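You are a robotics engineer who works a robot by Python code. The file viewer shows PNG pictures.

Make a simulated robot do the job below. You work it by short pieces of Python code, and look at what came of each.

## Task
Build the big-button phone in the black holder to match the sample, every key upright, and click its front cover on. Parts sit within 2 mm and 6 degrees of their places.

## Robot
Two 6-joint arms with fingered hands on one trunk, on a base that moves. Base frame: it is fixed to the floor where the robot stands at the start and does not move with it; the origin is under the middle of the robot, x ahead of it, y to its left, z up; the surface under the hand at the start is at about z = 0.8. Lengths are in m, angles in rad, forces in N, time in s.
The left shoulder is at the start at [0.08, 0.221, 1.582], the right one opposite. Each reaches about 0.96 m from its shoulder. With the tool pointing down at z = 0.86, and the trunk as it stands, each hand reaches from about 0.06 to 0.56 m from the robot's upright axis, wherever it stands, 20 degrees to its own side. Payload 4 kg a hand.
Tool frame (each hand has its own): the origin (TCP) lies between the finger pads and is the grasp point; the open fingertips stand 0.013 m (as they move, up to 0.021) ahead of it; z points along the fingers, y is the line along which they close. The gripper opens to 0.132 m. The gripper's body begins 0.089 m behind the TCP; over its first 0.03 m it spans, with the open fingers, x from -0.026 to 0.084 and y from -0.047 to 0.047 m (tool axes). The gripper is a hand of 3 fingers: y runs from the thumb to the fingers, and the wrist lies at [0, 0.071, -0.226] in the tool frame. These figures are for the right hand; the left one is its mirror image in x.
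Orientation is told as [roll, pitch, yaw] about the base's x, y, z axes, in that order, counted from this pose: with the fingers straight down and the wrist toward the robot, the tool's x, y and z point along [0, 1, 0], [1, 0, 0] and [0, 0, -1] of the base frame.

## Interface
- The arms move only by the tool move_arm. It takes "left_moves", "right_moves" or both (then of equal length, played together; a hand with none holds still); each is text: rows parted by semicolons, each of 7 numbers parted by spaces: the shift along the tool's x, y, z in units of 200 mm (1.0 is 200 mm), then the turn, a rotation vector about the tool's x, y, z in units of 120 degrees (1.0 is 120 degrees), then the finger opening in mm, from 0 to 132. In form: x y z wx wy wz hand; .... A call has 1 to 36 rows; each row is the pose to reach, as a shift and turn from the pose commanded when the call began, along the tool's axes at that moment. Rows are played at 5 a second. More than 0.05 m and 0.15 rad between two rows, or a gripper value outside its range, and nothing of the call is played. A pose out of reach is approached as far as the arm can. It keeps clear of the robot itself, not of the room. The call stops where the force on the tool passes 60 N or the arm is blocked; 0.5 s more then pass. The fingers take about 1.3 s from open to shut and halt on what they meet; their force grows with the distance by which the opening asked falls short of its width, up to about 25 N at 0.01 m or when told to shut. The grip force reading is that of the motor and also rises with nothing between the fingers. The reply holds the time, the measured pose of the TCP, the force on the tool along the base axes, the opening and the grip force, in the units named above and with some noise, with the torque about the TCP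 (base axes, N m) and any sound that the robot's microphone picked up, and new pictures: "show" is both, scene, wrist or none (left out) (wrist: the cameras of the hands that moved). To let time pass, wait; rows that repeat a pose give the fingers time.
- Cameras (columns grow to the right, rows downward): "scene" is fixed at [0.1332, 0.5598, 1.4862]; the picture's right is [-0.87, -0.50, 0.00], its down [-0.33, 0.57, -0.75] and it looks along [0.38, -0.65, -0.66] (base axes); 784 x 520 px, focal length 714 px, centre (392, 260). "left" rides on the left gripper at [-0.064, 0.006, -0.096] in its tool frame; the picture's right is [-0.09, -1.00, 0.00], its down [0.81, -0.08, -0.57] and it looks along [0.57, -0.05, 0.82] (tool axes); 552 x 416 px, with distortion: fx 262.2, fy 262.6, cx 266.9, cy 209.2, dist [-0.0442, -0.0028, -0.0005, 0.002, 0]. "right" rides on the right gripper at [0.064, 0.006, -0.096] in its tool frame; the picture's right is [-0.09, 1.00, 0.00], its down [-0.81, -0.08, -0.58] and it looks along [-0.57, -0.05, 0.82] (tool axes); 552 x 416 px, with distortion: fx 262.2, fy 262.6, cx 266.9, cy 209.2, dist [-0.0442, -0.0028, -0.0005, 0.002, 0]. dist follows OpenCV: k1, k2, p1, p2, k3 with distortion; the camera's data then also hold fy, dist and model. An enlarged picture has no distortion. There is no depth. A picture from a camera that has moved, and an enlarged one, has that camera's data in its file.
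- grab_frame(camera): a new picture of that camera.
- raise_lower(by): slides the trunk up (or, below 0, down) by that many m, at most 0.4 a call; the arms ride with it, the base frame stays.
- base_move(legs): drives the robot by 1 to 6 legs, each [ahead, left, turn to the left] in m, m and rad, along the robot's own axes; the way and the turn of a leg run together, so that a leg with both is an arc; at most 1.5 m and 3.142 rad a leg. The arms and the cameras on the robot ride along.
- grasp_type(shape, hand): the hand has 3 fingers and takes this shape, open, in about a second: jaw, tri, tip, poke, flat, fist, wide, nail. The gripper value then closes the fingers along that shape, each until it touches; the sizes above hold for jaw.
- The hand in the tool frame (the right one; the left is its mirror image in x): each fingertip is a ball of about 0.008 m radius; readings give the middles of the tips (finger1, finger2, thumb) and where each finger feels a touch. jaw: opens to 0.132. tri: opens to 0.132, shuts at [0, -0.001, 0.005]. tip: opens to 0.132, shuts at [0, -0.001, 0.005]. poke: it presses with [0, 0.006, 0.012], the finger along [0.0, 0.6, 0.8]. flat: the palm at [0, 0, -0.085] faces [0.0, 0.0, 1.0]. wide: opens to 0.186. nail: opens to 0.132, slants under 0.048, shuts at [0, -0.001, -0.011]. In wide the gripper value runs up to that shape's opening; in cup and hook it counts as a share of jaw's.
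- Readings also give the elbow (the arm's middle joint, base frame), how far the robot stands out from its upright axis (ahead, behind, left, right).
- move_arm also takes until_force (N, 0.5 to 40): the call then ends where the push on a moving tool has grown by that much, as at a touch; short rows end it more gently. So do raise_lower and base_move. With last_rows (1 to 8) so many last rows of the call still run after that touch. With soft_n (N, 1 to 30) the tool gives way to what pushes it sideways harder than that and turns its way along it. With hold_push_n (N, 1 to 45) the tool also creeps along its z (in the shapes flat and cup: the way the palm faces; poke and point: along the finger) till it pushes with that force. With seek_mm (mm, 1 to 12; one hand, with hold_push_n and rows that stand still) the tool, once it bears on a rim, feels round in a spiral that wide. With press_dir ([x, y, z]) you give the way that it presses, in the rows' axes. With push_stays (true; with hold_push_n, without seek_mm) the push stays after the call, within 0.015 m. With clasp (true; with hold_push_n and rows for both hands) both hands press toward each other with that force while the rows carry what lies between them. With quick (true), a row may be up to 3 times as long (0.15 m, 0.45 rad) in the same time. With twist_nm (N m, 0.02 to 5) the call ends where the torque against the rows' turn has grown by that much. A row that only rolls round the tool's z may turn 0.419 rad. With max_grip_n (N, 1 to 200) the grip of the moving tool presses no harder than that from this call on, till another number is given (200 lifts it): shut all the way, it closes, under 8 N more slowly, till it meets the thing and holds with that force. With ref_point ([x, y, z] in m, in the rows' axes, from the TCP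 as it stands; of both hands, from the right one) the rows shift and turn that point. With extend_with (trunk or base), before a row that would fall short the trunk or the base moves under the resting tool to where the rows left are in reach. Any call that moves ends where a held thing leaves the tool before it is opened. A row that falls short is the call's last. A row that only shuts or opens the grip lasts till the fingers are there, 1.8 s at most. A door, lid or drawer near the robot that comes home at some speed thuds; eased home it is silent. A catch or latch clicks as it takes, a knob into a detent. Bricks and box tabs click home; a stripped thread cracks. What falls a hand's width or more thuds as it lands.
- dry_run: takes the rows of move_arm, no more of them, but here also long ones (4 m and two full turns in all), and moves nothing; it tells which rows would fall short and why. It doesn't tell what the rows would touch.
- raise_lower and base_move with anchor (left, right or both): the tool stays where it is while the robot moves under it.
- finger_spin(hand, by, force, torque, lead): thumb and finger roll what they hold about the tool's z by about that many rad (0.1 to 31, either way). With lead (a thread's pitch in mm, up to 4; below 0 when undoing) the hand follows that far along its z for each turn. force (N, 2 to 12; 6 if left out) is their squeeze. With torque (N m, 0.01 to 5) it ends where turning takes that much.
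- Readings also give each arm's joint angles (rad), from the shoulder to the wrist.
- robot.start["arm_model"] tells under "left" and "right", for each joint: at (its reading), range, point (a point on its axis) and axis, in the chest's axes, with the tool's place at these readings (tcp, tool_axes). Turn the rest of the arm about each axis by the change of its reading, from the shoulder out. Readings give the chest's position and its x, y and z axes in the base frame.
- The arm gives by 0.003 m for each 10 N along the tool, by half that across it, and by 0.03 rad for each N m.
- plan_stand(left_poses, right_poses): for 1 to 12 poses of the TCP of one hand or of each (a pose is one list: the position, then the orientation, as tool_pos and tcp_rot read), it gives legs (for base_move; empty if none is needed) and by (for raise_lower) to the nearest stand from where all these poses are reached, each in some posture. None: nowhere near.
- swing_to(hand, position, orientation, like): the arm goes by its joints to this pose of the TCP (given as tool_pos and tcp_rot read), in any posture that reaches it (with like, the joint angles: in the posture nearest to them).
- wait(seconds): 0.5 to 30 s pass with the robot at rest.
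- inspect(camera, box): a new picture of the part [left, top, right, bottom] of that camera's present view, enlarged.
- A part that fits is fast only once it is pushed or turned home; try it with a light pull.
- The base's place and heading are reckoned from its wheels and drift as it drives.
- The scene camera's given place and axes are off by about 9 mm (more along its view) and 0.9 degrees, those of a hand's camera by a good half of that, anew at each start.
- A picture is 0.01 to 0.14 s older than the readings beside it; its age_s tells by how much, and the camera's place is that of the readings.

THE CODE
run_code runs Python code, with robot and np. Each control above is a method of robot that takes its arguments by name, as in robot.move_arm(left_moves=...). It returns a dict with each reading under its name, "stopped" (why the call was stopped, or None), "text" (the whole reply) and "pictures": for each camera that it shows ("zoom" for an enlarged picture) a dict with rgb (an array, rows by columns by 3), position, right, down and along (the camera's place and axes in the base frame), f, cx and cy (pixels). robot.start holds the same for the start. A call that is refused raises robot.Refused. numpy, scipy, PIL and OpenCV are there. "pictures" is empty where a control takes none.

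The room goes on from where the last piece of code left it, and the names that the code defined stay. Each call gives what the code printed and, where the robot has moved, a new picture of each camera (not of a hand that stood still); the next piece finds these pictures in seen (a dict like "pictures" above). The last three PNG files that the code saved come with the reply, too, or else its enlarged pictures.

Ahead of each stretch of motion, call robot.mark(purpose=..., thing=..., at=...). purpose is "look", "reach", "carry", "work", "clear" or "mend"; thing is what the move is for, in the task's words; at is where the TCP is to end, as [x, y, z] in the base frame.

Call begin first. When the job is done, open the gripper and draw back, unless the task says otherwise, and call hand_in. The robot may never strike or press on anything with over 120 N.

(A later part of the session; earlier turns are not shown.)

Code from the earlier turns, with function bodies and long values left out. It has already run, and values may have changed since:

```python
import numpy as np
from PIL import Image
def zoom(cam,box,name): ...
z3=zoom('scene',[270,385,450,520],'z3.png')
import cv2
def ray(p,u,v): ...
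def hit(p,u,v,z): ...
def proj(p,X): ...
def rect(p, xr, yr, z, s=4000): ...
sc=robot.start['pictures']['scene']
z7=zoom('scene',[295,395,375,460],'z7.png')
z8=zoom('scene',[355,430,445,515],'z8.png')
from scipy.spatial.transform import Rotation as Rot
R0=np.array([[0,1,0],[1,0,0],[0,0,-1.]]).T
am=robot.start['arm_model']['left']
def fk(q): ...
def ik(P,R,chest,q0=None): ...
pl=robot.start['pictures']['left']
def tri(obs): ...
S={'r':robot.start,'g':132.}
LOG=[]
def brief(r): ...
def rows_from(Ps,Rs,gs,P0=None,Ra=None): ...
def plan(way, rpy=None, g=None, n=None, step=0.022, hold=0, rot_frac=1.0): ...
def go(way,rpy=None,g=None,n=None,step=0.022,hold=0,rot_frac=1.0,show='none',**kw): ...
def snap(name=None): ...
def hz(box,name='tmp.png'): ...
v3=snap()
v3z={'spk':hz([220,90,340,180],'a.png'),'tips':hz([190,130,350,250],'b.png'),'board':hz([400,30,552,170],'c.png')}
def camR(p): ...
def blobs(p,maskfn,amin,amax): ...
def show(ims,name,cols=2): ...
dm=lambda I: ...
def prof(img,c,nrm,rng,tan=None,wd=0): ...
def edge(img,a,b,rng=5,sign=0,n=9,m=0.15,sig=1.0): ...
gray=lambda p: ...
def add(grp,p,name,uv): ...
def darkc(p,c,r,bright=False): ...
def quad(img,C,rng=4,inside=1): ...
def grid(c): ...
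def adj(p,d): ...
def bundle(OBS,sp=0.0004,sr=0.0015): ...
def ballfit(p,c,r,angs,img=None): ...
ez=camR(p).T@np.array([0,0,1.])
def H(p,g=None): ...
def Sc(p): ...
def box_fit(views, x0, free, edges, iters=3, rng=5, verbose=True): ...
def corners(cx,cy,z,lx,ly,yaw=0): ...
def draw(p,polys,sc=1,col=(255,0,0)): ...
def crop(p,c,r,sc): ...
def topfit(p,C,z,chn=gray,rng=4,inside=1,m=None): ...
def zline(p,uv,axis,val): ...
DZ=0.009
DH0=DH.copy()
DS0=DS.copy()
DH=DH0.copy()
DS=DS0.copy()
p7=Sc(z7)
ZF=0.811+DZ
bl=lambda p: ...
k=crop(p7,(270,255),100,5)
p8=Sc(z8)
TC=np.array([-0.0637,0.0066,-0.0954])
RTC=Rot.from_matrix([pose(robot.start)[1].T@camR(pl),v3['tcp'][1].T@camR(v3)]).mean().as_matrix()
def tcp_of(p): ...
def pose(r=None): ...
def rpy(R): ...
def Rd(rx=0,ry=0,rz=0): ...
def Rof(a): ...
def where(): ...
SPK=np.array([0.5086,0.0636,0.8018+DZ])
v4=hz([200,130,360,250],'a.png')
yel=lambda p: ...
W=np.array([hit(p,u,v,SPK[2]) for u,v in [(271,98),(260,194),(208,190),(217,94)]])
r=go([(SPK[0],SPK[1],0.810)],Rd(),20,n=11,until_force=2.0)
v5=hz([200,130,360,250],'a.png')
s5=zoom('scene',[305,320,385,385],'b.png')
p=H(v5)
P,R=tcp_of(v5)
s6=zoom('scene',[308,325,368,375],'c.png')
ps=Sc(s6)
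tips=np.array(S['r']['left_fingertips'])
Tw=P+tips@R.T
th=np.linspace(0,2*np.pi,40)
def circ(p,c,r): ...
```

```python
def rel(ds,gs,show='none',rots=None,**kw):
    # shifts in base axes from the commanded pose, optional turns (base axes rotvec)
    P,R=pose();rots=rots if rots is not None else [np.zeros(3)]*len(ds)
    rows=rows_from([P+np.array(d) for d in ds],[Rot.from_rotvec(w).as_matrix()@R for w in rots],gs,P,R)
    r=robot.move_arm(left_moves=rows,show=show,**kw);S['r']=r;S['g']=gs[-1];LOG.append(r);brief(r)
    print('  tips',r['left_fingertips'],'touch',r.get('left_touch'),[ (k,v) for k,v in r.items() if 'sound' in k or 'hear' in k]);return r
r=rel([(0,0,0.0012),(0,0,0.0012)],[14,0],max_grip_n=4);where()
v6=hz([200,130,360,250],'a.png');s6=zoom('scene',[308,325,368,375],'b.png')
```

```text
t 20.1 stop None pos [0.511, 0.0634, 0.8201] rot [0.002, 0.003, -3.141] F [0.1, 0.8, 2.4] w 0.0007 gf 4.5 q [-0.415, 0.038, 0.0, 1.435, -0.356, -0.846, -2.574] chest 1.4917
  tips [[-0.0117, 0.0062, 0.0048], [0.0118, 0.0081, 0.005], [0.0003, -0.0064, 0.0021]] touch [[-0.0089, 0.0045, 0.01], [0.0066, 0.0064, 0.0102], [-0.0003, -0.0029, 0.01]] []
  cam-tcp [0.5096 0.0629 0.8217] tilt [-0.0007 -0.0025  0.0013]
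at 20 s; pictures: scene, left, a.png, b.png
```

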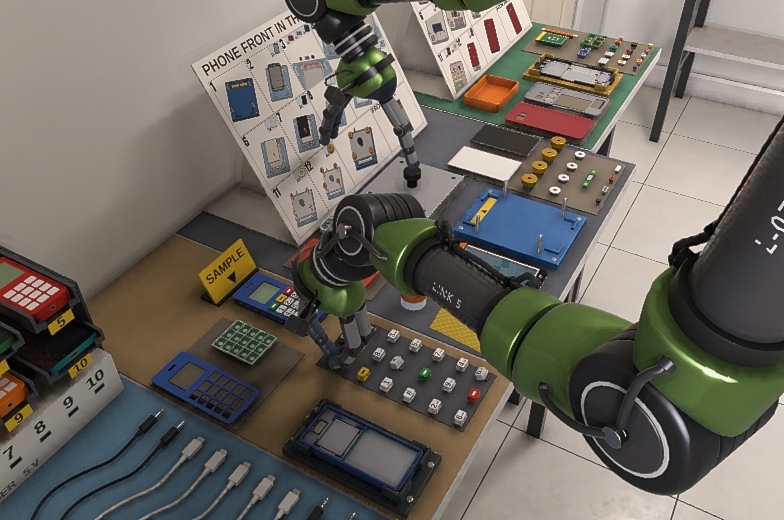

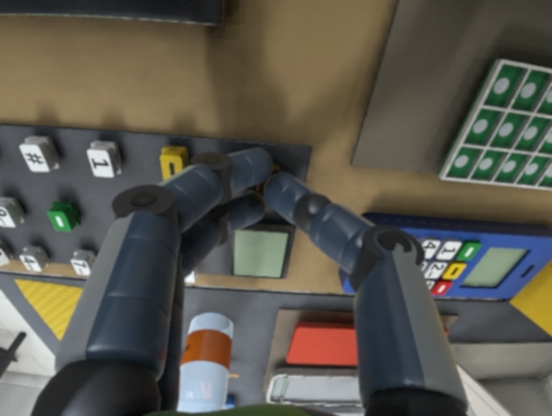

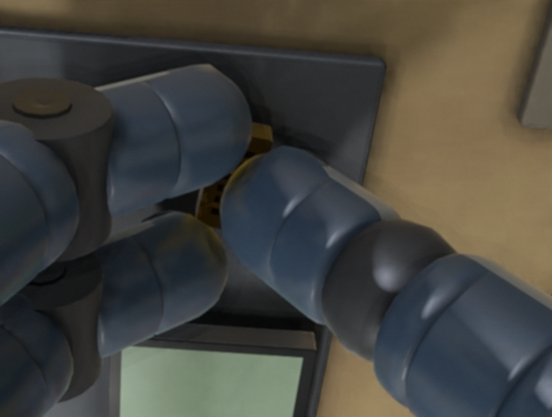

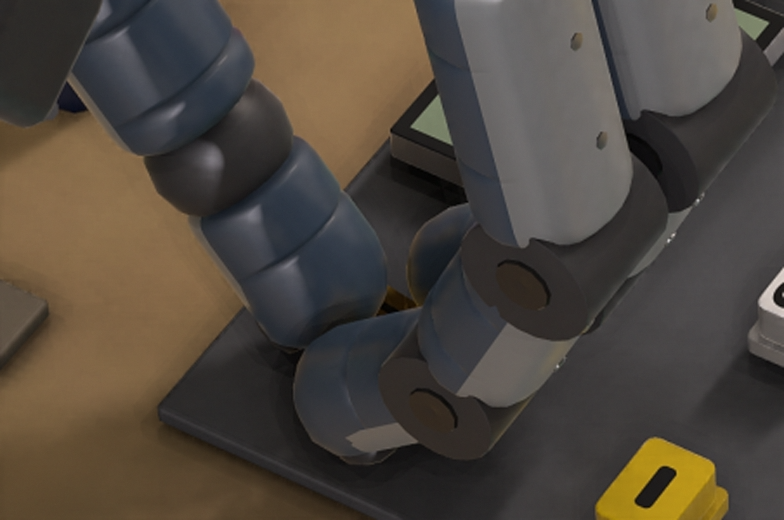

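```python
robot.mark(purpose='mend',thing='speaker',at=[0.509,0.064,0.817])
r=rel([(0,0,0)],[15]);where()
v7=hz([200,130,360,250],'a.png');s7=zoom('scene',[308,325,368,375],'b.png')
```

```text
t 21.1 stop None pos [0.51, 0.0646, 0.819] rot [0.001, 0.001, -3.141] F [-0.5, 0.4, -0.1] w 0.0157 gf 0.0 q [-0.415, 0.038, 0.0, 1.431, -0.356, -0.843, -2.573] chest 1.4916
  tips [[-0.0119, 0.016, 0.0048], [0.0114, 0.015, 0.0045], [-0.0008, -0.0174, 0.004]] touch None []
  cam-tcp [0.5083 0.0644 0.8205] tilt [0.0004 0.0011 0.0011]
at 21 s; pictures: scene, left, a.png, b.png
```

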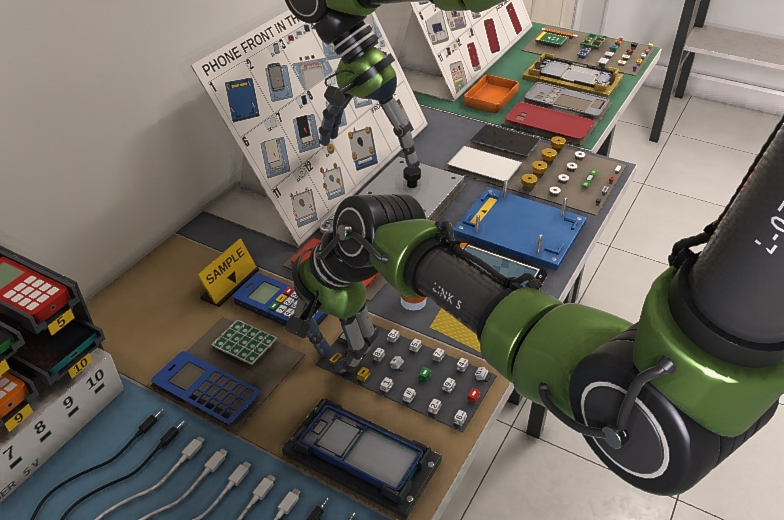

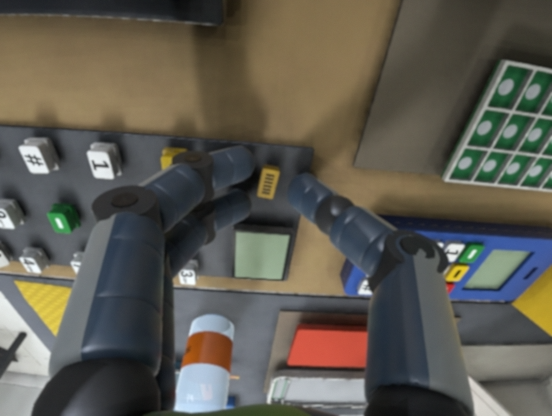

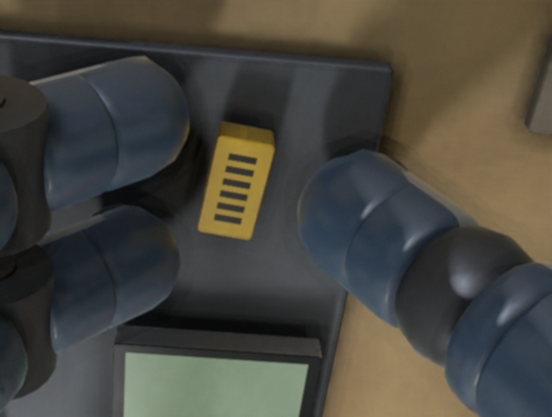

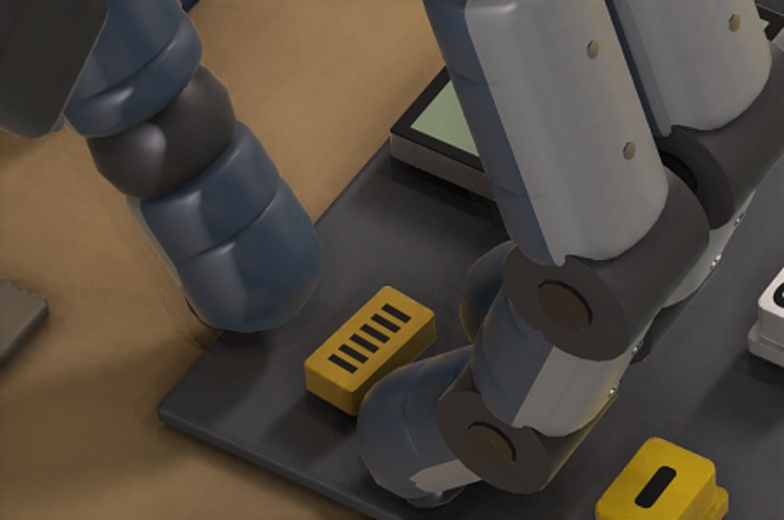

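```python
def shift(a,b,box):
    A=cv2.cvtColor(a['rgb'],cv2.COLOR_RGB2GRAY)[box[1]:box[3],box[0]:box[2]].astype(np.float32);B=cv2.cvtColor(b['rgb'],cv2.COLOR_RGB2GRAY)[box[1]:box[3],box[0]:box[2]].astype(np.float32)
    w=np.eye(2,3,dtype=np.float32);cv2.findTransformECC(A,B,w,cv2.MOTION_TRANSLATION,(3,50,1e-5),None,3);return w[:,2]
for nm,v in [('v5',v5),('v6',v6),('v7',v7)]:print(nm,v['position'],tcp_of(v)[0],v.get('age_s'),shift(v5,v,(340,20,440,120)),shift(v5,v,(250,345,340,410)))
r=robot.wait(seconds=0.5);brief(r);S['r']=r;where()
v8=hz([200,130,360,250],'a.png')
print(tcp_of(v8)[0],shift(v5,v8,(340,20,440,120)),shift(v5,v8,(250,345,340,410)))
```

```text
v5 [0.5035 0.1269 0.9128] [0.5104 0.0632 0.8174] 0.04 [-0. -0.] [ 0. -0.]
v6 [0.5027 0.1267 0.917 ] [0.5096 0.0629 0.8217] 0.022 [-13.679  -16.3515] [-4.9278 -9.576 ]
v7 [0.5017 0.1281 0.9159] [0.5083 0.0644 0.8205] 0.038 [-2.623  -0.9382] [ 0.2254 -2.6228]
t 21.6 stop None pos [0.5102, 0.0647, 0.8191] rot [0.001, 0.001, -3.141] F [0.4, -0.4, -0.1] w 0.015 gf 0.0 q [-0.415, 0.038, 0.0, 1.431, -0.356, -0.843, -2.573] chest 1.4916
  cam-tcp [0.5085 0.0644 0.8205] tilt [0.0004 0.0011 0.0011]
[0.5085 0.0644 0.8205] [-3.7667 -1.1897] [-0.5394 -2.7993]
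at 22 s; pictures: scene, a.png
```

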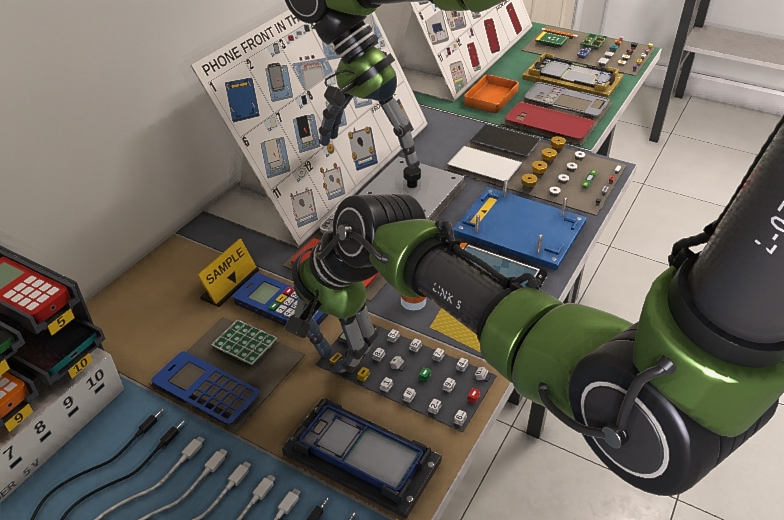

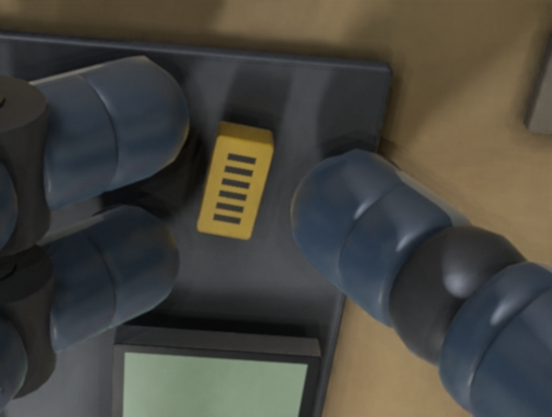

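```python
def pose(r=None):
    r=r or S['r'];return np.array(r['left_tool_pos']),Rof(r['left_tcp_rot'])
def where():
    P,R=pose();print('  tcp',P,'tilt',rpy(R));return P,R
r=rel([(0,0,0)]*5,[15,15,15,15,0],max_grip_n=4,hold_push_n=2)
print(r['text'][-400:])
v9=hz([200,130,360,250],'a.png');s9=zoom('scene',[308,325,368,375],'b.png')
```

```text
t 23.9 stop None pos [0.51, 0.0623, 0.8173] rot [0.001, 0.001, -3.141] F [0.9, 0.3, 0.3] w 0.0001 gf 3.1 q [-0.417, 0.04, 0.0, 1.429, -0.36, -0.843, -2.569] chest 1.4916
  tips [[-0.0124, 0.0079, 0.0051], [0.0117, 0.007, 0.0044], [-0.0005, -0.009, 0.0047]] touch [[-0.0097, 0.0025, 0.0082], [0.0055, 0.0045, 0.0079], [-0.0035, -0.0027, 0.0078]] []
23, 0.838, 0.0, 0.49, -0.016, -2.026, -0.024]
right_elbow: [0.3835, -0.2286, 1.2692]
left joints allow a turn about the tool's z of: [0.175, -5.76]
trunk travel left (down, up): [-0.743, 0.097]
robot x, y, heading: [0.0012, -0.0035, -0.001]
stands out: [0.766, 0.29, 0.315, 0.295]
chest position: [0.0047, -0.0002, 1.4916]
chest axes: [[1.0, 0.0, -0.0029], [0.0, 1.0, 0.0004], [0.0029, -0.0004, 1.0]]
at 24 s; pictures: scene, left, a.png, b.png
```

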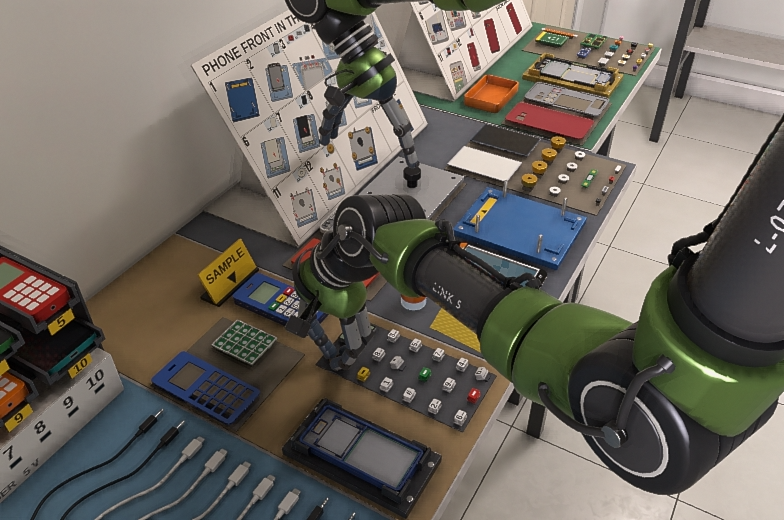

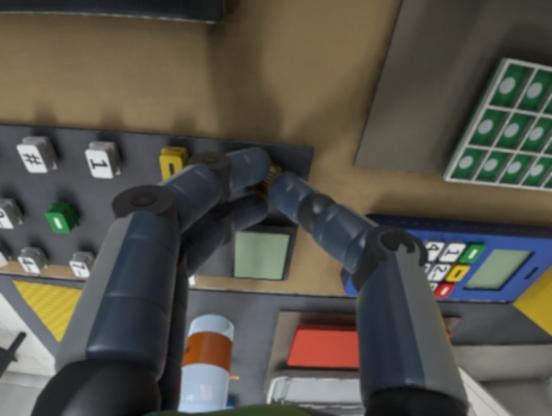

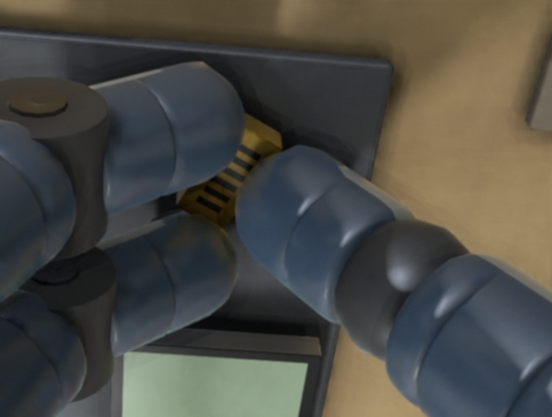

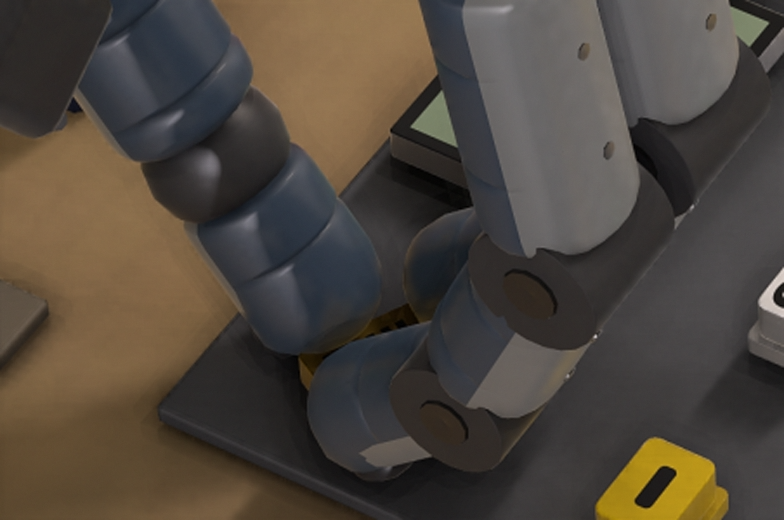

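```python
robot.mark(purpose='carry',thing='speaker',at=[0.4616,0.1682,0.835])
r=rel([(0,0,0.004),(0,0,0.011),(0,0,0.02)],[0,0,0])
v10=hz([230,150,310,210],'a.png');s10=zoom('scene',[305,310,365,360],'b.png')
```

```text
t 25.1 stop None pos [0.5091, 0.0637, 0.8389] rot [0.002, 0.001, -3.141] F [-0.2, 0.0, -0.3] w 0.0001 gf 3.8 q [-0.414, 0.028, 0.0, 1.503, -0.339, -0.899, -2.601] chest 1.4916
  tips [[-0.0129, 0.0055, 0.0039], [0.0113, 0.0049, 0.0046], [0.0002, -0.005, 0.0028]] touch None []
at 25 s; pictures: scene, left, a.png, b.png
```

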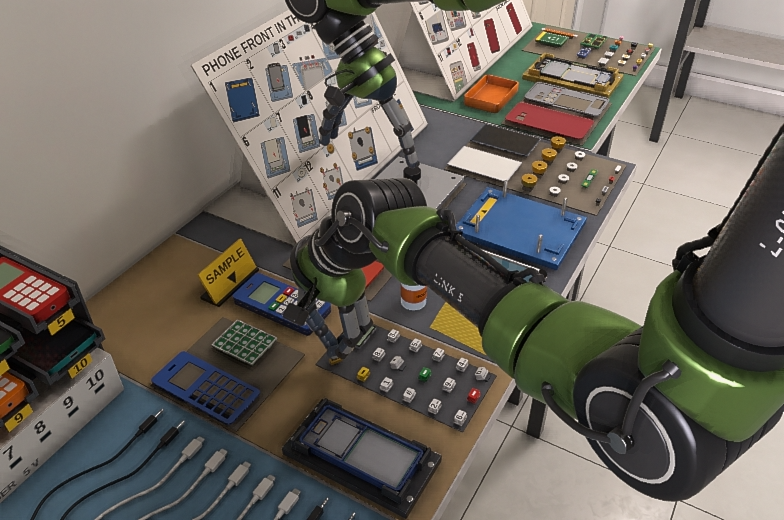

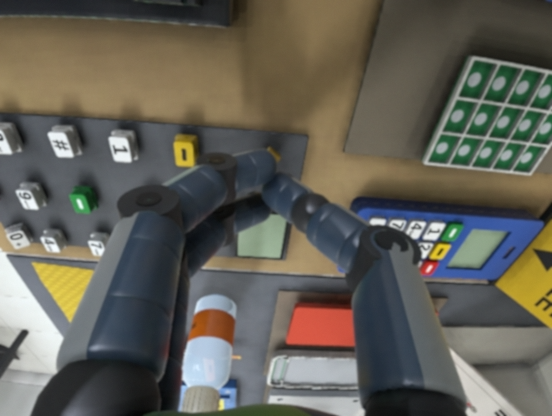

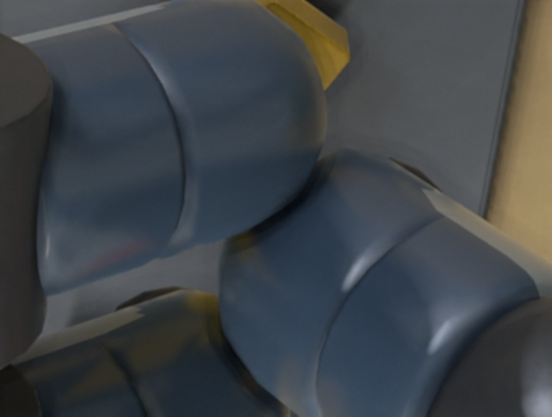

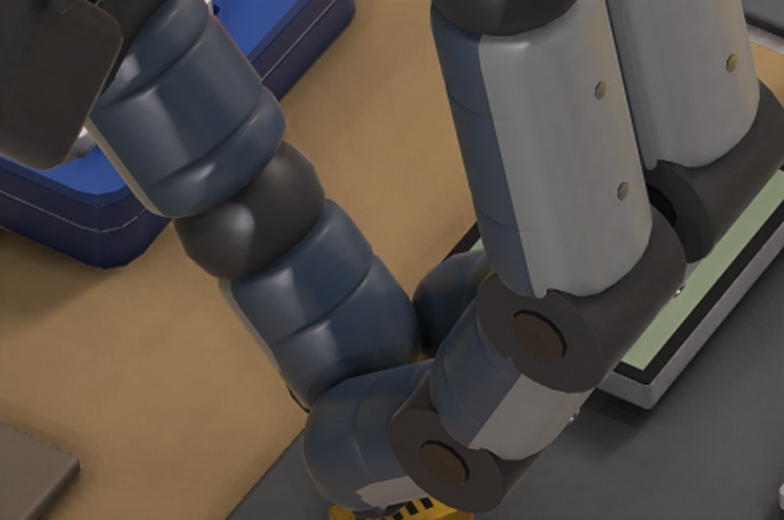

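```python
robot.mark(purpose='mend',thing='speaker',at=[0.509,0.064,0.817])
s11=zoom('scene',[316,340,360,375],'b.png')
r=rel([(0,0,0)],[22])
v11=hz([230,130,310,190],'a.png');s11=zoom('scene',[316,340,360,375],'c.png')
```

```text
t 26.0 stop None pos [0.5092, 0.0638, 0.8389] rot [0.001, 0.001, -3.141] F [0.5, 0.7, -0.7] w 0.0216 gf 0.0 q [-0.414, 0.028, 0.0, 1.503, -0.339, -0.899, -2.601] chest 1.4916
  tips [[-0.0121, 0.0197, 0.0047], [0.0117, 0.0181, 0.005], [0.0002, -0.0194, 0.0038]] touch None []
at 26 s; pictures: scene, left, b.png, a.png, c.png
```

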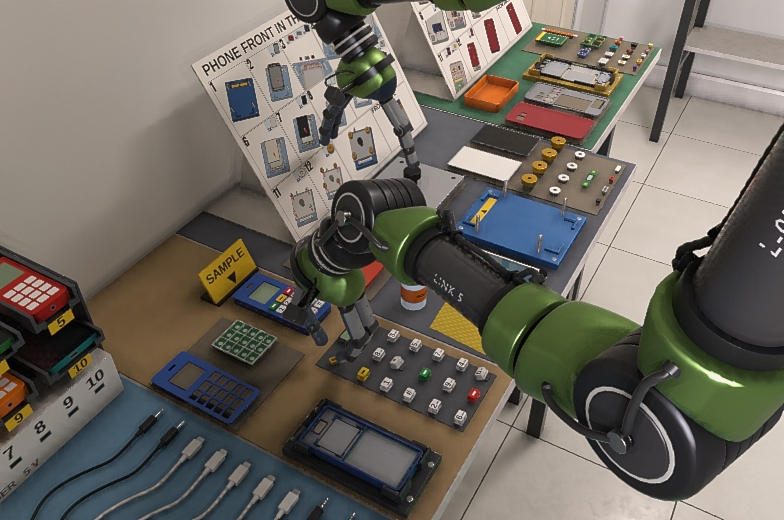

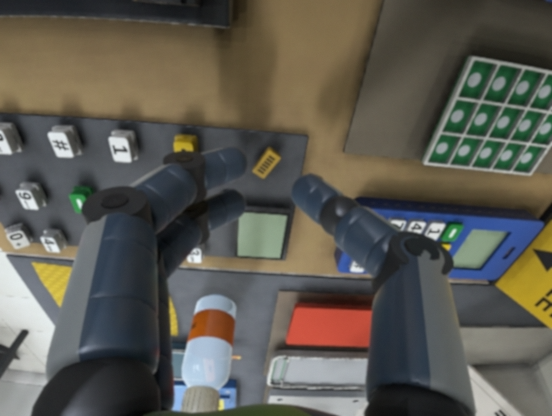

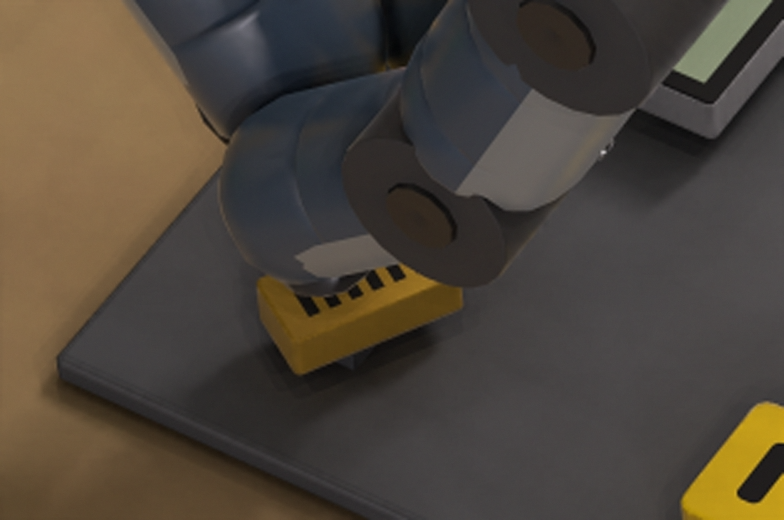

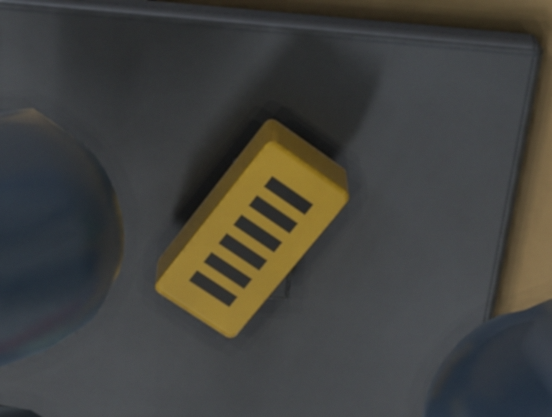

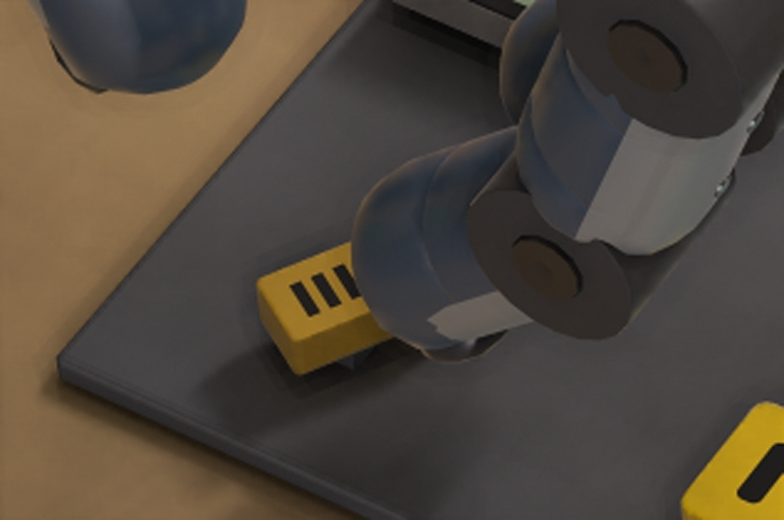

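```python
def pinch(width,udir,tau,finger=+1,reff=15.6):
    # tool rotation for a thumb + one finger pinch; udir = base direction thumb->finger; tau = lean that lifts the other finger
    D=width+reff;dx=0.0118*finger;dz=0.0008;dy=np.sqrt(D*D*1e-6-dx*dx-dz*dz)
    u=np.array([dx,dy,dz]);u/=np.linalg.norm(u)
    z=np.array([0,0,1.]);z=z-u*(u@z);z/=np.linalg.norm(z);w=np.cross(u,z)   # tool-frame triad
    U=np.array(udir,float);Z=np.array([0,0,-1.]);Wv=np.cross(U,Z)
    R=np.array([U,Z,Wv]).T@np.array([u,z,w])
    best=None
    for s in (1,-1):
        Q=Rot.from_rotvec(U*tau*s).as_matrix()@R
        h=(Q@np.array([-finger,0,0]))[2]
        if best is None or h>best[0]:best=(h,Q)
    wopen=dy-0.017
    mid=np.array([dx/2,(wopen/2+0.008-(wopen/2+0.009))/2,0.0044])
    return best[1],mid,wopen
qn=np.array(S['r']['left_joint angles'])
def ikpath(P,Q,chest,q):
    p,R,_=fk(q);p=p+chest;w=Rot.from_matrix(R.T@Q).as_rotvec()
    for s in np.linspace(0.2,1,5):q,e=ik(p+(P-p)*s,R@Rot.from_rotvec(w*s).as_matrix(),chest,q)
    return q,e
seeds={'A':qn,'B':np.array(am['at']),'C':np.array([0,0.1,0,1.3,0.5,-1.0,1.6]),'D':np.array([-0.5,0.2,0,1.3,-0.6,-1.8,-1.1])}
for nm,wd,ud in [('A',9.6,(-1,0,0)),('B',9.6,(1,0,0)),('C',13.6,(0,1,0)),('D',13.6,(0,-1,0))]:
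    Q,mid,wo=pinch(wd,ud,np.radians(33));print(nm,'z',Q[:,2],'y',Q[:,1],'cam',Q@(TC-mid),'wrist',Q@(np.array([0,0.071,-0.226])-mid),wo)
    for dz in [-0.02,-0.09]:
        for P in [(0.464,-0.006,0.815),(0.33,-0.006,0.815),(0.33,0.07,0.85),(0.354,0.185,0.84),(0.406,0.151,0.84)]:
            q,e=ikpath(np.array(P)-Q@mid,Q,np.array([0.005,0,1.582+dz]),seeds[nm]);print('   ',dz,P,q.round(2),round(e,4))
print('bottle',tri([(Sc(sc),416,213),(H(v3),222,416)]),hit(Sc(sc),413,302,0.802))
```

```text
A z [-0.0317  0.5444 -0.8382] y [-0.883   0.3776  0.2787] cam [0.0295 0.0005 0.1183] wrist [-0.0531 -0.094   0.2158] 0.005252190903369491
    -0.02 (0.464, -0.006, 0.815) [-0.77  0.41  0.    0.64 -0.71 -0.87 -2.6 ] 0.0
    -0.02 (0.33, -0.006, 0.815) [-1.02  0.09  0.    1.09 -0.66 -1.12 -2.5 ] 0.0
    -0.02 (0.33, 0.07, 0.85) [-0.89 -0.12  0.    1.45 -0.62 -1.16 -2.69] 0.0
    -0.02 (0.354, 0.185, 0.84) [-0.53 -0.26  0.    1.54 -0.56 -0.93 -3.  ] 0.0
    -0.02 (0.406, 0.151, 0.84) [-0.54 -0.1   0.    1.39 -0.56 -0.94 -3.  ] 0.0
    -0.09 (0.464, -0.006, 0.815) [-0.77  0.27  0.    1.09 -0.59 -1.12 -2.82] 0.0
    -0.09 (0.33, -0.006, 0.815) [-1.02  0.01  0.    1.41 -0.61 -1.31 -2.65] 0.0
    -0.09 (0.33, 0.07, 0.85) [-0.89 -0.17  0.    1.7  -0.58 -1.33 -2.82] 0.0
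    -0.09 (0.354, 0.185, 0.84) [-0.53 -0.32  0.    1.79 -0.5  -1.1  -3.12] 0.0
    -0.09 (0.406, 0.151, 0.84) [-0.54 -0.16  0.    1.66 -0.49 -1.13 -3.12] 0.0
B z [ 0.0317 -0.5444 -0.8382] y [ 0.883  -0.3776  0.2787] cam [-0.0295 -0.0005  0.1183] wrist [0.0531 0.094  0.2158] 0.005252190903369491
    -0.02 (0.464, -0.006, 0.815) [-0.3   0.38  0.    0.68  0.33 -1.58 -0.44] 0.0
    -0.02 (0.33, -0.006, 0.815) [-0.41 -0.04  0.    1.25  0.39 -1.68 -0.29] 0.0
    -0.02 (0.33, 0.07, 0.85) [-0.19 -0.14  0.    1.46  0.29 -1.86 -0.46] 0.0
    -0.02 (0.354, 0.185, 0.84) [ 0.18 -0.07  0.    1.35  0.08 -1.89 -0.83] 0.0
    -0.02 (0.406, 0.151, 0.84) [ 0.06  0.07  0.    1.2   0.15 -1.87 -0.72] 0.0
    -0.09 (0.464, -0.006, 0.815) [-0.3   0.25  0.    1.11  0.35 -1.86 -0.34] 0.0
    -0.09 (0.33, -0.006, 0.815) [-0.41 -0.11  0.    1.54  0.41 -1.88 -0.2 ] 0.0
    -0.09 (0.33, 0.07, 0.85) [-0.19 -0.19  0.    1.71  0.31 -2.06 -0.4 ] 0.0
    -0.09 (0.354, 0.185, 0.84) [ 0.18 -0.12  0.    1.62  0.09 -2.11 -0.81] 0.0
    -0.09 (0.406, 0.151, 0.84) [ 0.06  0.01  0.    1.49  0.16 -2.09 -0.68] 0.0
C z [ 0.5444  0.0274 -0.8384] y [0.3254 0.9143 0.2412] cam [ 0.0018 -0.0244  0.1194] wrist [-0.0976  0.0567  0.2133] 0.009697565432076383
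    -0.02 (0.464, -0.006, 0.815) [-0.54 -0.03  0.    1.23  0.59 -0.76  1.18] 0.0
    -0.02 (0.33, -0.006, 0.815) [-0.84 -0.3   0.    1.48  0.4  -0.61  1.56] 0.0
    -0.02 (0.33, 0.07, 0.85) [-0.56 -0.46  0.    1.7   0.56 -0.78  1.23] 0.0
    -0.02 (0.354, 0.185, 0.84) [ 0.12 -0.45  0.    1.66  0.7  -1.15  0.59] 0.0
    -0.02 (0.406, 0.151, 0.84) [-0.06 -0.33  0.    1.58  0.68 -1.07  0.76] 0.0
    -0.09 (0.464, -0.006, 0.815) [-0.54 -0.1   0.    1.52  0.49 -0.95  1.33] 0.0
    -0.09 (0.33, -0.006, 0.815) [-0.84 -0.37  0.    1.75  0.32 -0.79  1.67] 0.0
    -0.09 (0.33, 0.07, 0.85) [-0.56 -0.52  0.    1.95  0.48 -0.95  1.35] 0.0
    -0.09 (0.354, 0.185, 0.84) [ 0.12 -0.52  0.    1.92  0.66 -1.3   0.71] 0.0
    -0.09 (0.406, 0.151, 0.84) [-0.06 -0.39  0.    1.84  0.63 -1.23  0.89] 0.0
D z [-0.5444 -0.0274 -0.8384] y [-0.3254 -0.9143  0.2412] cam [-0.0018  0.0244  0.1194] wrist [ 0.0976 -0.0567  0.2133] 0.009697565432076383
    -0.02 (0.464, -0.006, 0.815) [-0.53  0.69  0.    0.21 -0.4  -1.33 -1.42] 0.0352
    -0.02 (0.33, -0.006, 0.815) [-0.69  0.35  0.    0.72 -0.31 -1.65 -1.41] 0.0
    -0.02 (0.33, 0.07, 0.85) [-0.54  0.13  0.    1.15 -0.4  -1.8  -1.61] 0.0
    -0.02 (0.354, 0.185, 0.84) [-0.24  0.08  0.    1.18 -0.52 -1.65 -1.86] 0.0
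    -0.02 (0.406, 0.151, 0.84) [-0.29  0.27  0.    0.93 -0.5  -1.62 -1.79] 0.0
    -0.09 (0.464, -0.006, 0.815) [-0.53  0.77  0.    0.21 -0.39 -1.51 -1.5 ] 0.004
    -0.09 (0.33, -0.006, 0.815) [-0.68  0.23  0.    1.13 -0.33 -1.92 -1.5 ] 0.0
    -0.09 (0.33, 0.07, 0.85) [-0.54  0.07  0.    1.43 -0.43 -2.   -1.71] 0.0
    -0.09 (0.354, 0.185, 0.84) [-0.24  0.02  0.    1.47 -0.55 -1.85 -1.98] 0.0
    -0.09 (0.406, 0.151, 0.84) [-0.29  0.19  0.    1.26 -0.52 -1.84 -1.91] 0.0
bottle (array([ 0.4869, -0.1247,  0.9083]), [array([ 6. , 10.7]), array([13.1, 19.1])]) [ 0.4763 -0.0823  0.802 ]
at 26 s; pictures: none, as the robot has not moved
```

```python
def toolcam(p,d=None):
    q=dict(p);q['position']=TC.copy();q['right'],q['down'],q['along']=RTC.T;return adj(q,DH if d is None else d)
def worldcam(p,P=None,R=None):
    if P is None:P,R=p['tcp']
    q=toolcam(p);q['position']=P+R@q['position']
    for k in('right','down','along'):q[k]=R@q[k]
    return q
def marks(p,pts,sc=2,col=(255,0,0),im=None):
    im=cv2.resize(p['rgb'],None,fx=sc,fy=sc,interpolation=cv2.INTER_CUBIC) if im is None else im
    for u,v in (proj(p,np.array(pts))+0.5)*sc-0.5:cv2.drawMarker(im,(int(round(u)),int(round(v))),col,cv2.MARKER_CROSS,12,1)
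    return im
q=toolcam(v9);print(q['position'])
im=draw(q,[circ(q,np.array(c),r) for c,r in zip([[-0.0118,0.0079,0.0048],[0.0118,0.007,0.0048],[0,-0.009,0.0042]],[.008,.008,.009])],2,(0,255,0))
im=marks(q,[[-0.0097,0.0025,0.0082],[0.0055,0.0045,0.0079],[-0.0035,-0.0027,0.0078]],2,im=im)
Image.fromarray(im).save('a.png')
w=worldcam(v11)
c,e,W=topfit(w,[(155,287),(273,136),(351,198),(234,341)],0.8101,yel,rng=5)
print(c,e,np.degrees(np.arctan2(*(W[1]-W[0]+W[2]-W[3])[[1,0]])))
print('mat corner',hit(w,540,44,0.8033),hit(H(v3z['spk']),476,185,0.8038))
```

```text
[-0.0652  0.0078 -0.1035]
[0.5071 0.0647 0.8101] [16.18  8.18 16.23  8.15] 58.741651343906305
mat corner [0.5287 0.0806 0.8033] [0.5288 0.0815 0.8038]
at 26 s; pictures: a.png
```

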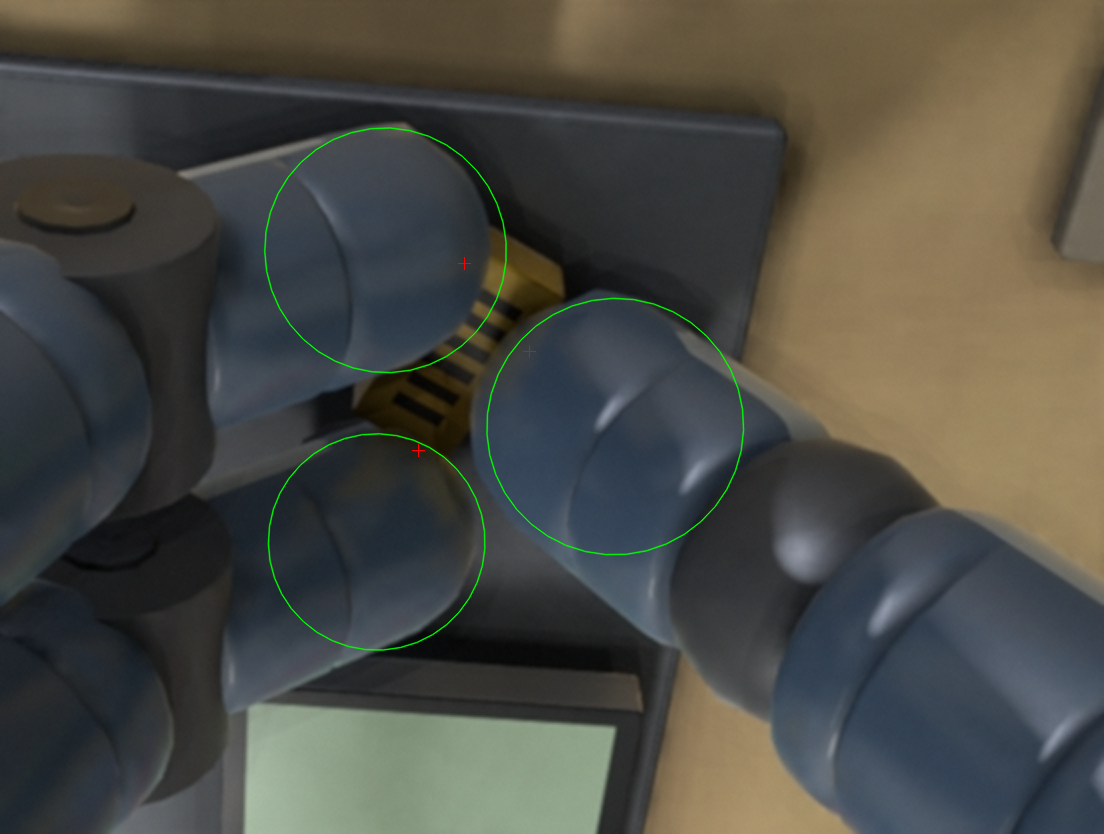

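```python
DH[0]+=0.0009
r=go([(0.5074,0.058,0.829),(0.5074,0.058,0.819)],Rd(rz=np.radians(2)),13,n=5)
v12=hz([230,150,310,210],'a.png')
w=worldcam(v12);C=proj(w,corners(0.508,0.0647,0.8101,0.008,0.016,np.radians(-31.3)))
q=toolcam(v12);print(C)
Image.fromarray(draw(w,[corners(0.508,0.0647,0.8101,0.008,0.016,np.radians(-31.3))],2)).save('a.png')
```

```text
t 27.6 stop None pos [0.5071, 0.0579, 0.819] rot [0.002, -0.001, -3.109] F [-0.1, -0.4, 0.3] w 0.015 gf 0.4 q [-0.436, 0.044, 0.0, 1.426, -0.391, -0.862, -2.508] chest 1.4916
[[409.7383 109.4251]
 [264.0139 266.7712]
 [175.7495 206.6501]
 [319.6269  41.87  ]]
at 28 s; pictures: scene, left, a.png
```

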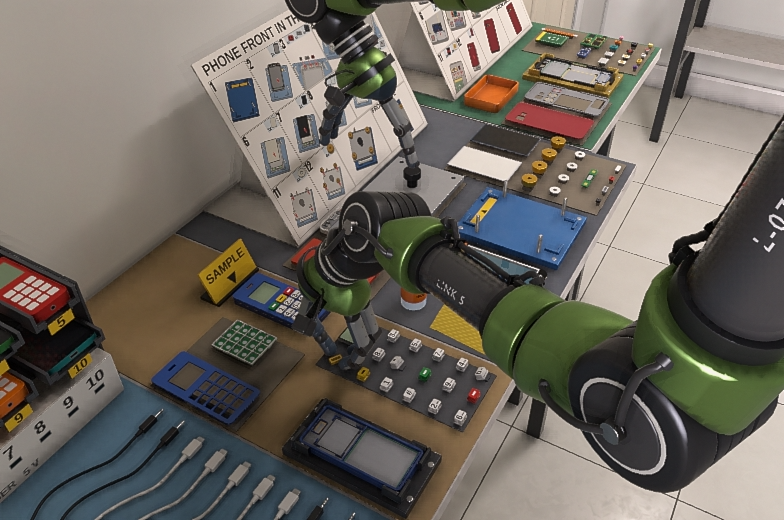

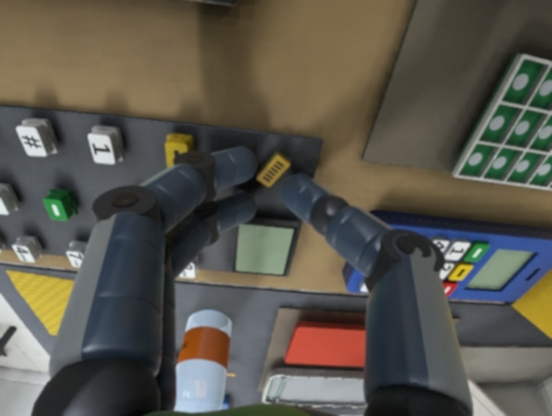

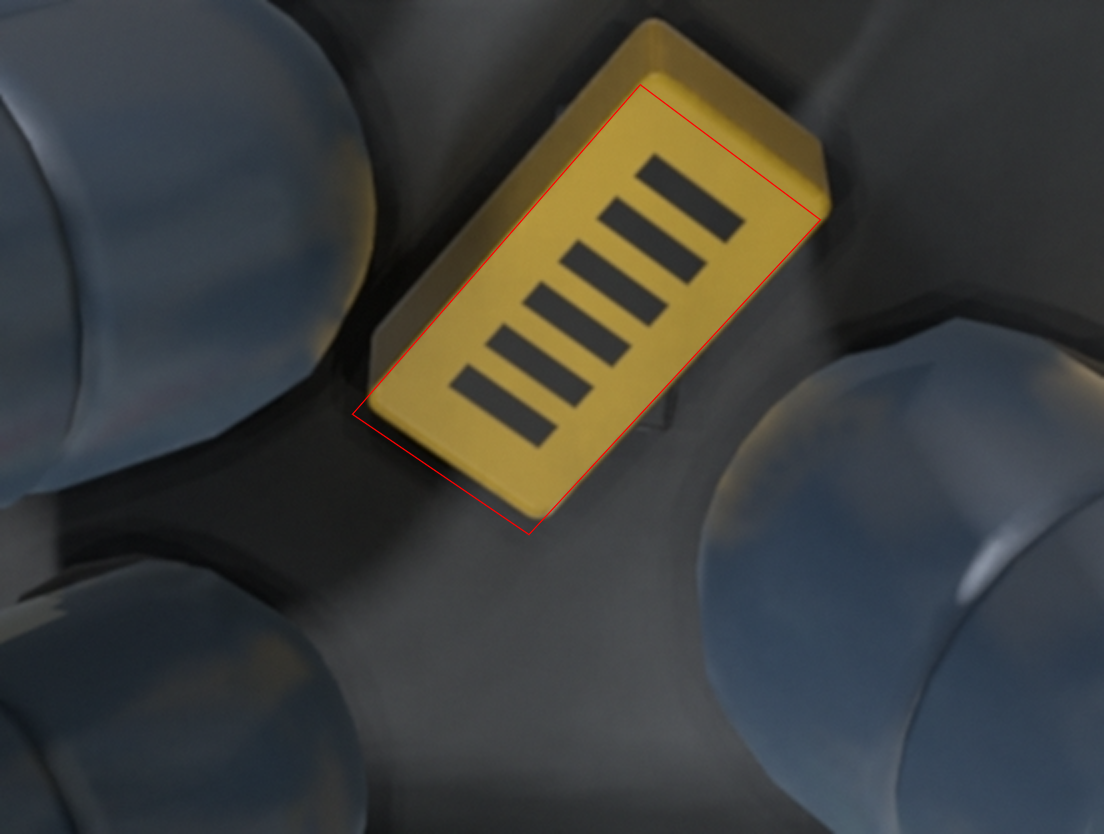

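```python
d=(0.0004,0.0007,-0.001)
r=rel([d]*4,[13,13,13,0],max_grip_n=4,hold_push_n=2)
v13=hz([230,150,310,210],'a.png');s13=zoom('scene',[316,340,360,375],'b.png')
```

```text
t 29.0 stop None pos [0.5085, 0.0582, 0.8175] rot [0.002, 0.001, -3.109] F [0.6, 0.6, 2.8] w 0.0 gf 2.8 q [-0.433, 0.047, 0.0, 1.419, -0.391, -0.859, -2.51] chest 1.4916
  tips [[-0.0118, 0.0112, 0.0057], [0.0115, 0.007, 0.0057], [-0.0002, -0.0092, 0.004]] touch [[-0.0097, 0.0061, 0.0113], None, [-0.0015, -0.0066, 0.0124]] []
at 29 s; pictures: scene, left, a.png, b.png
```

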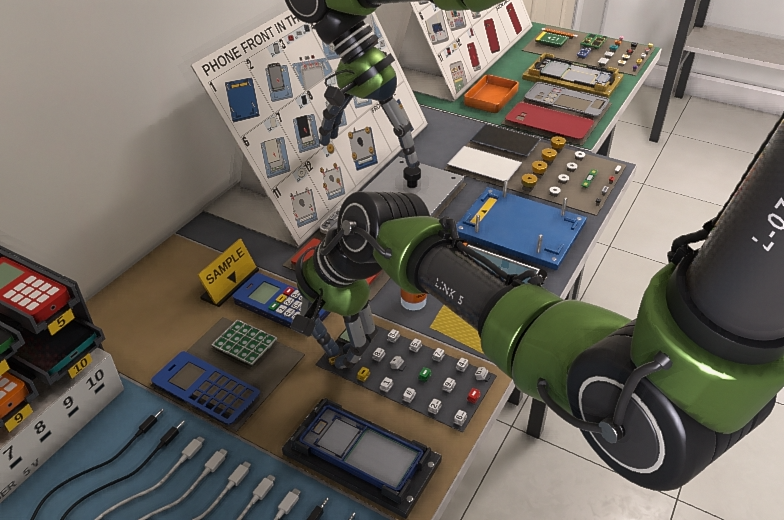

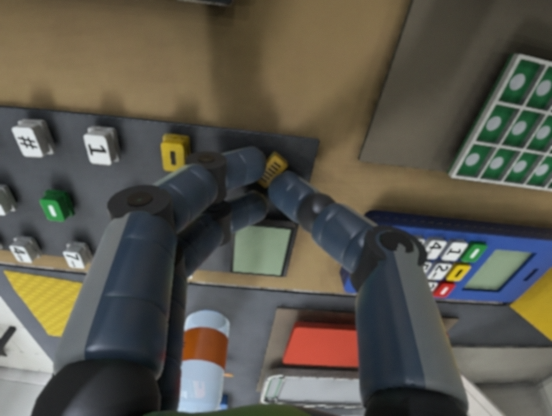

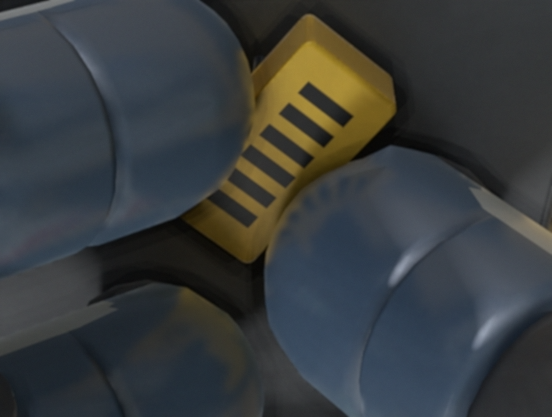

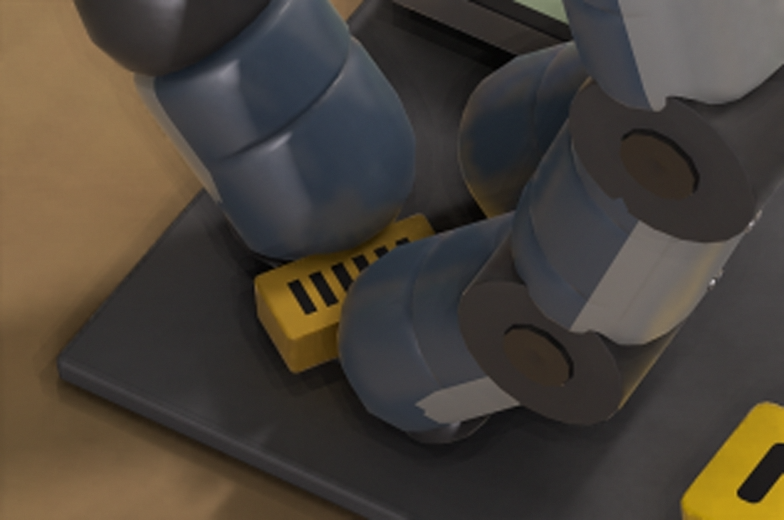

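```python
robot.mark(purpose='carry',thing='speaker',at=[0.4616,0.1682,0.835])
r=rel([(0,0,0.002),(0,0,0.005),(0,0,0.008)],[0,0,0])
v14=hz([230,150,310,210],'a.png');s14=zoom('scene',[316,335,360,370],'b.png')
```

```text
t 30.2 stop None pos [0.5097, 0.0575, 0.8243] rot [0.002, -0.001, -3.109] F [0.2, -0.1, -0.6] w 0.0 gf 4.0 q [-0.431, 0.044, 0.0, 1.445, -0.382, -0.88, -2.524] chest 1.4916
  tips [[-0.0123, 0.0058, 0.0042], [0.0116, 0.0058, 0.004], [0.0003, -0.0048, 0.0034]] touch None []
at 30 s; pictures: scene, left, a.png, b.png
```

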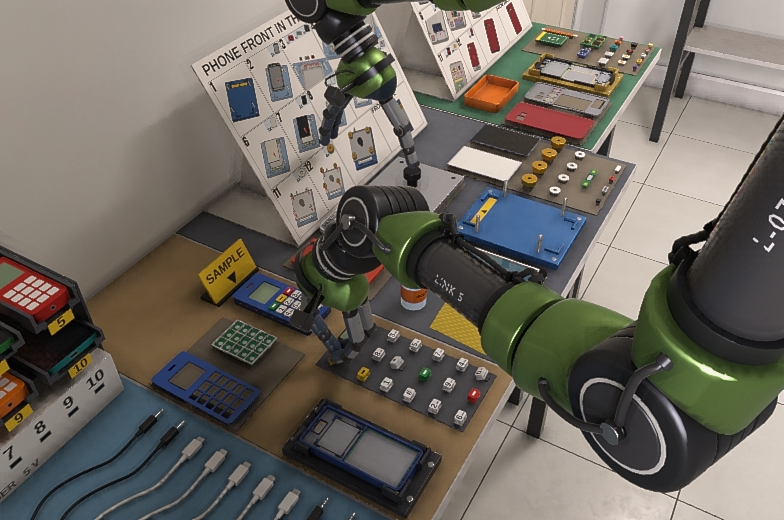

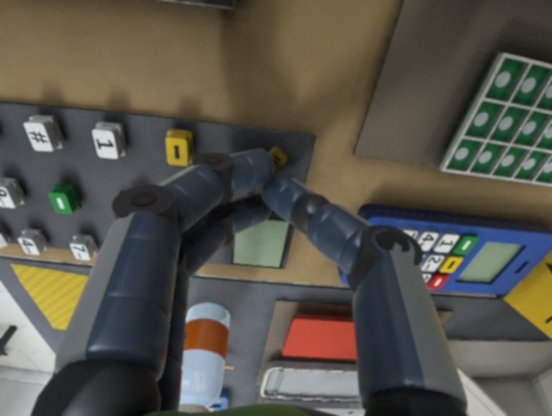

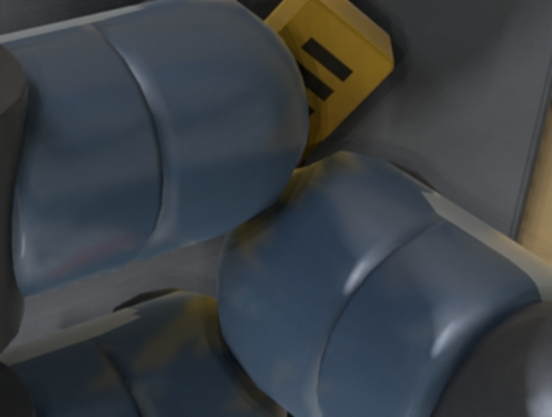

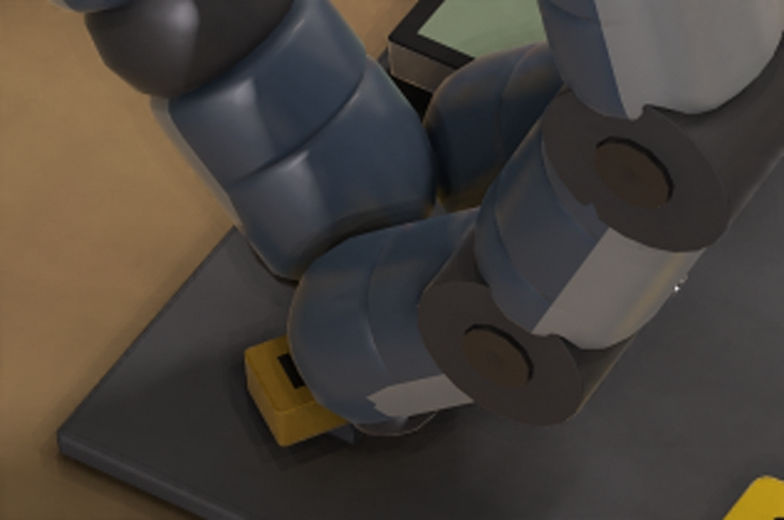

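```python
robot.mark(purpose='mend',thing='speaker',at=[0.508,0.06,0.803])
r=go([(0.509,0.058,0.846)],Rd(rz=np.radians(2)),30,n=3)
r=robot.grasp_type(shape='nail',hand='left');S['r']=r;S['g']=132.
r=rel([(0,0,0)]*4+[(0,0,-0.004),(0,0,-0.012),(0,0,-0.02),(0,0,-0.026),(0,0,-0.028)],[105,80,55,32,20,18,18,18,18])
v15=hz([215,130,335,220],'a.png');s15=zoom('scene',[308,318,372,370],'b.png');s16=zoom('scene',[325,335,360,362],'c.png')
```

```text
t 31.3 stop None pos [0.5088, 0.0599, 0.8467] rot [-0.002, 0.008, -3.108] F [-0.6, -0.2, -0.3] w 0.03 gf 0.0 q [-0.435, 0.026, 0.0, 1.527, -0.375, -0.935, -2.546] chest 1.4916
t 36.8 stop None pos [0.5082, 0.059, 0.8183] rot [-0.003, 0.008, -3.106] F [1.1, 0.3, -0.2] w 0.0183 gf 0.1 q [-0.436, 0.04, 0.0, 1.429, -0.401, -0.86, -2.505] chest 1.4916
  tips [[-0.013, 0.0174, -0.0105], [0.0126, 0.0174, -0.0114], [0.0005, -0.0172, -0.0114]] touch None []
at 37 s; pictures: scene, left, a.png, b.png, c.png
```

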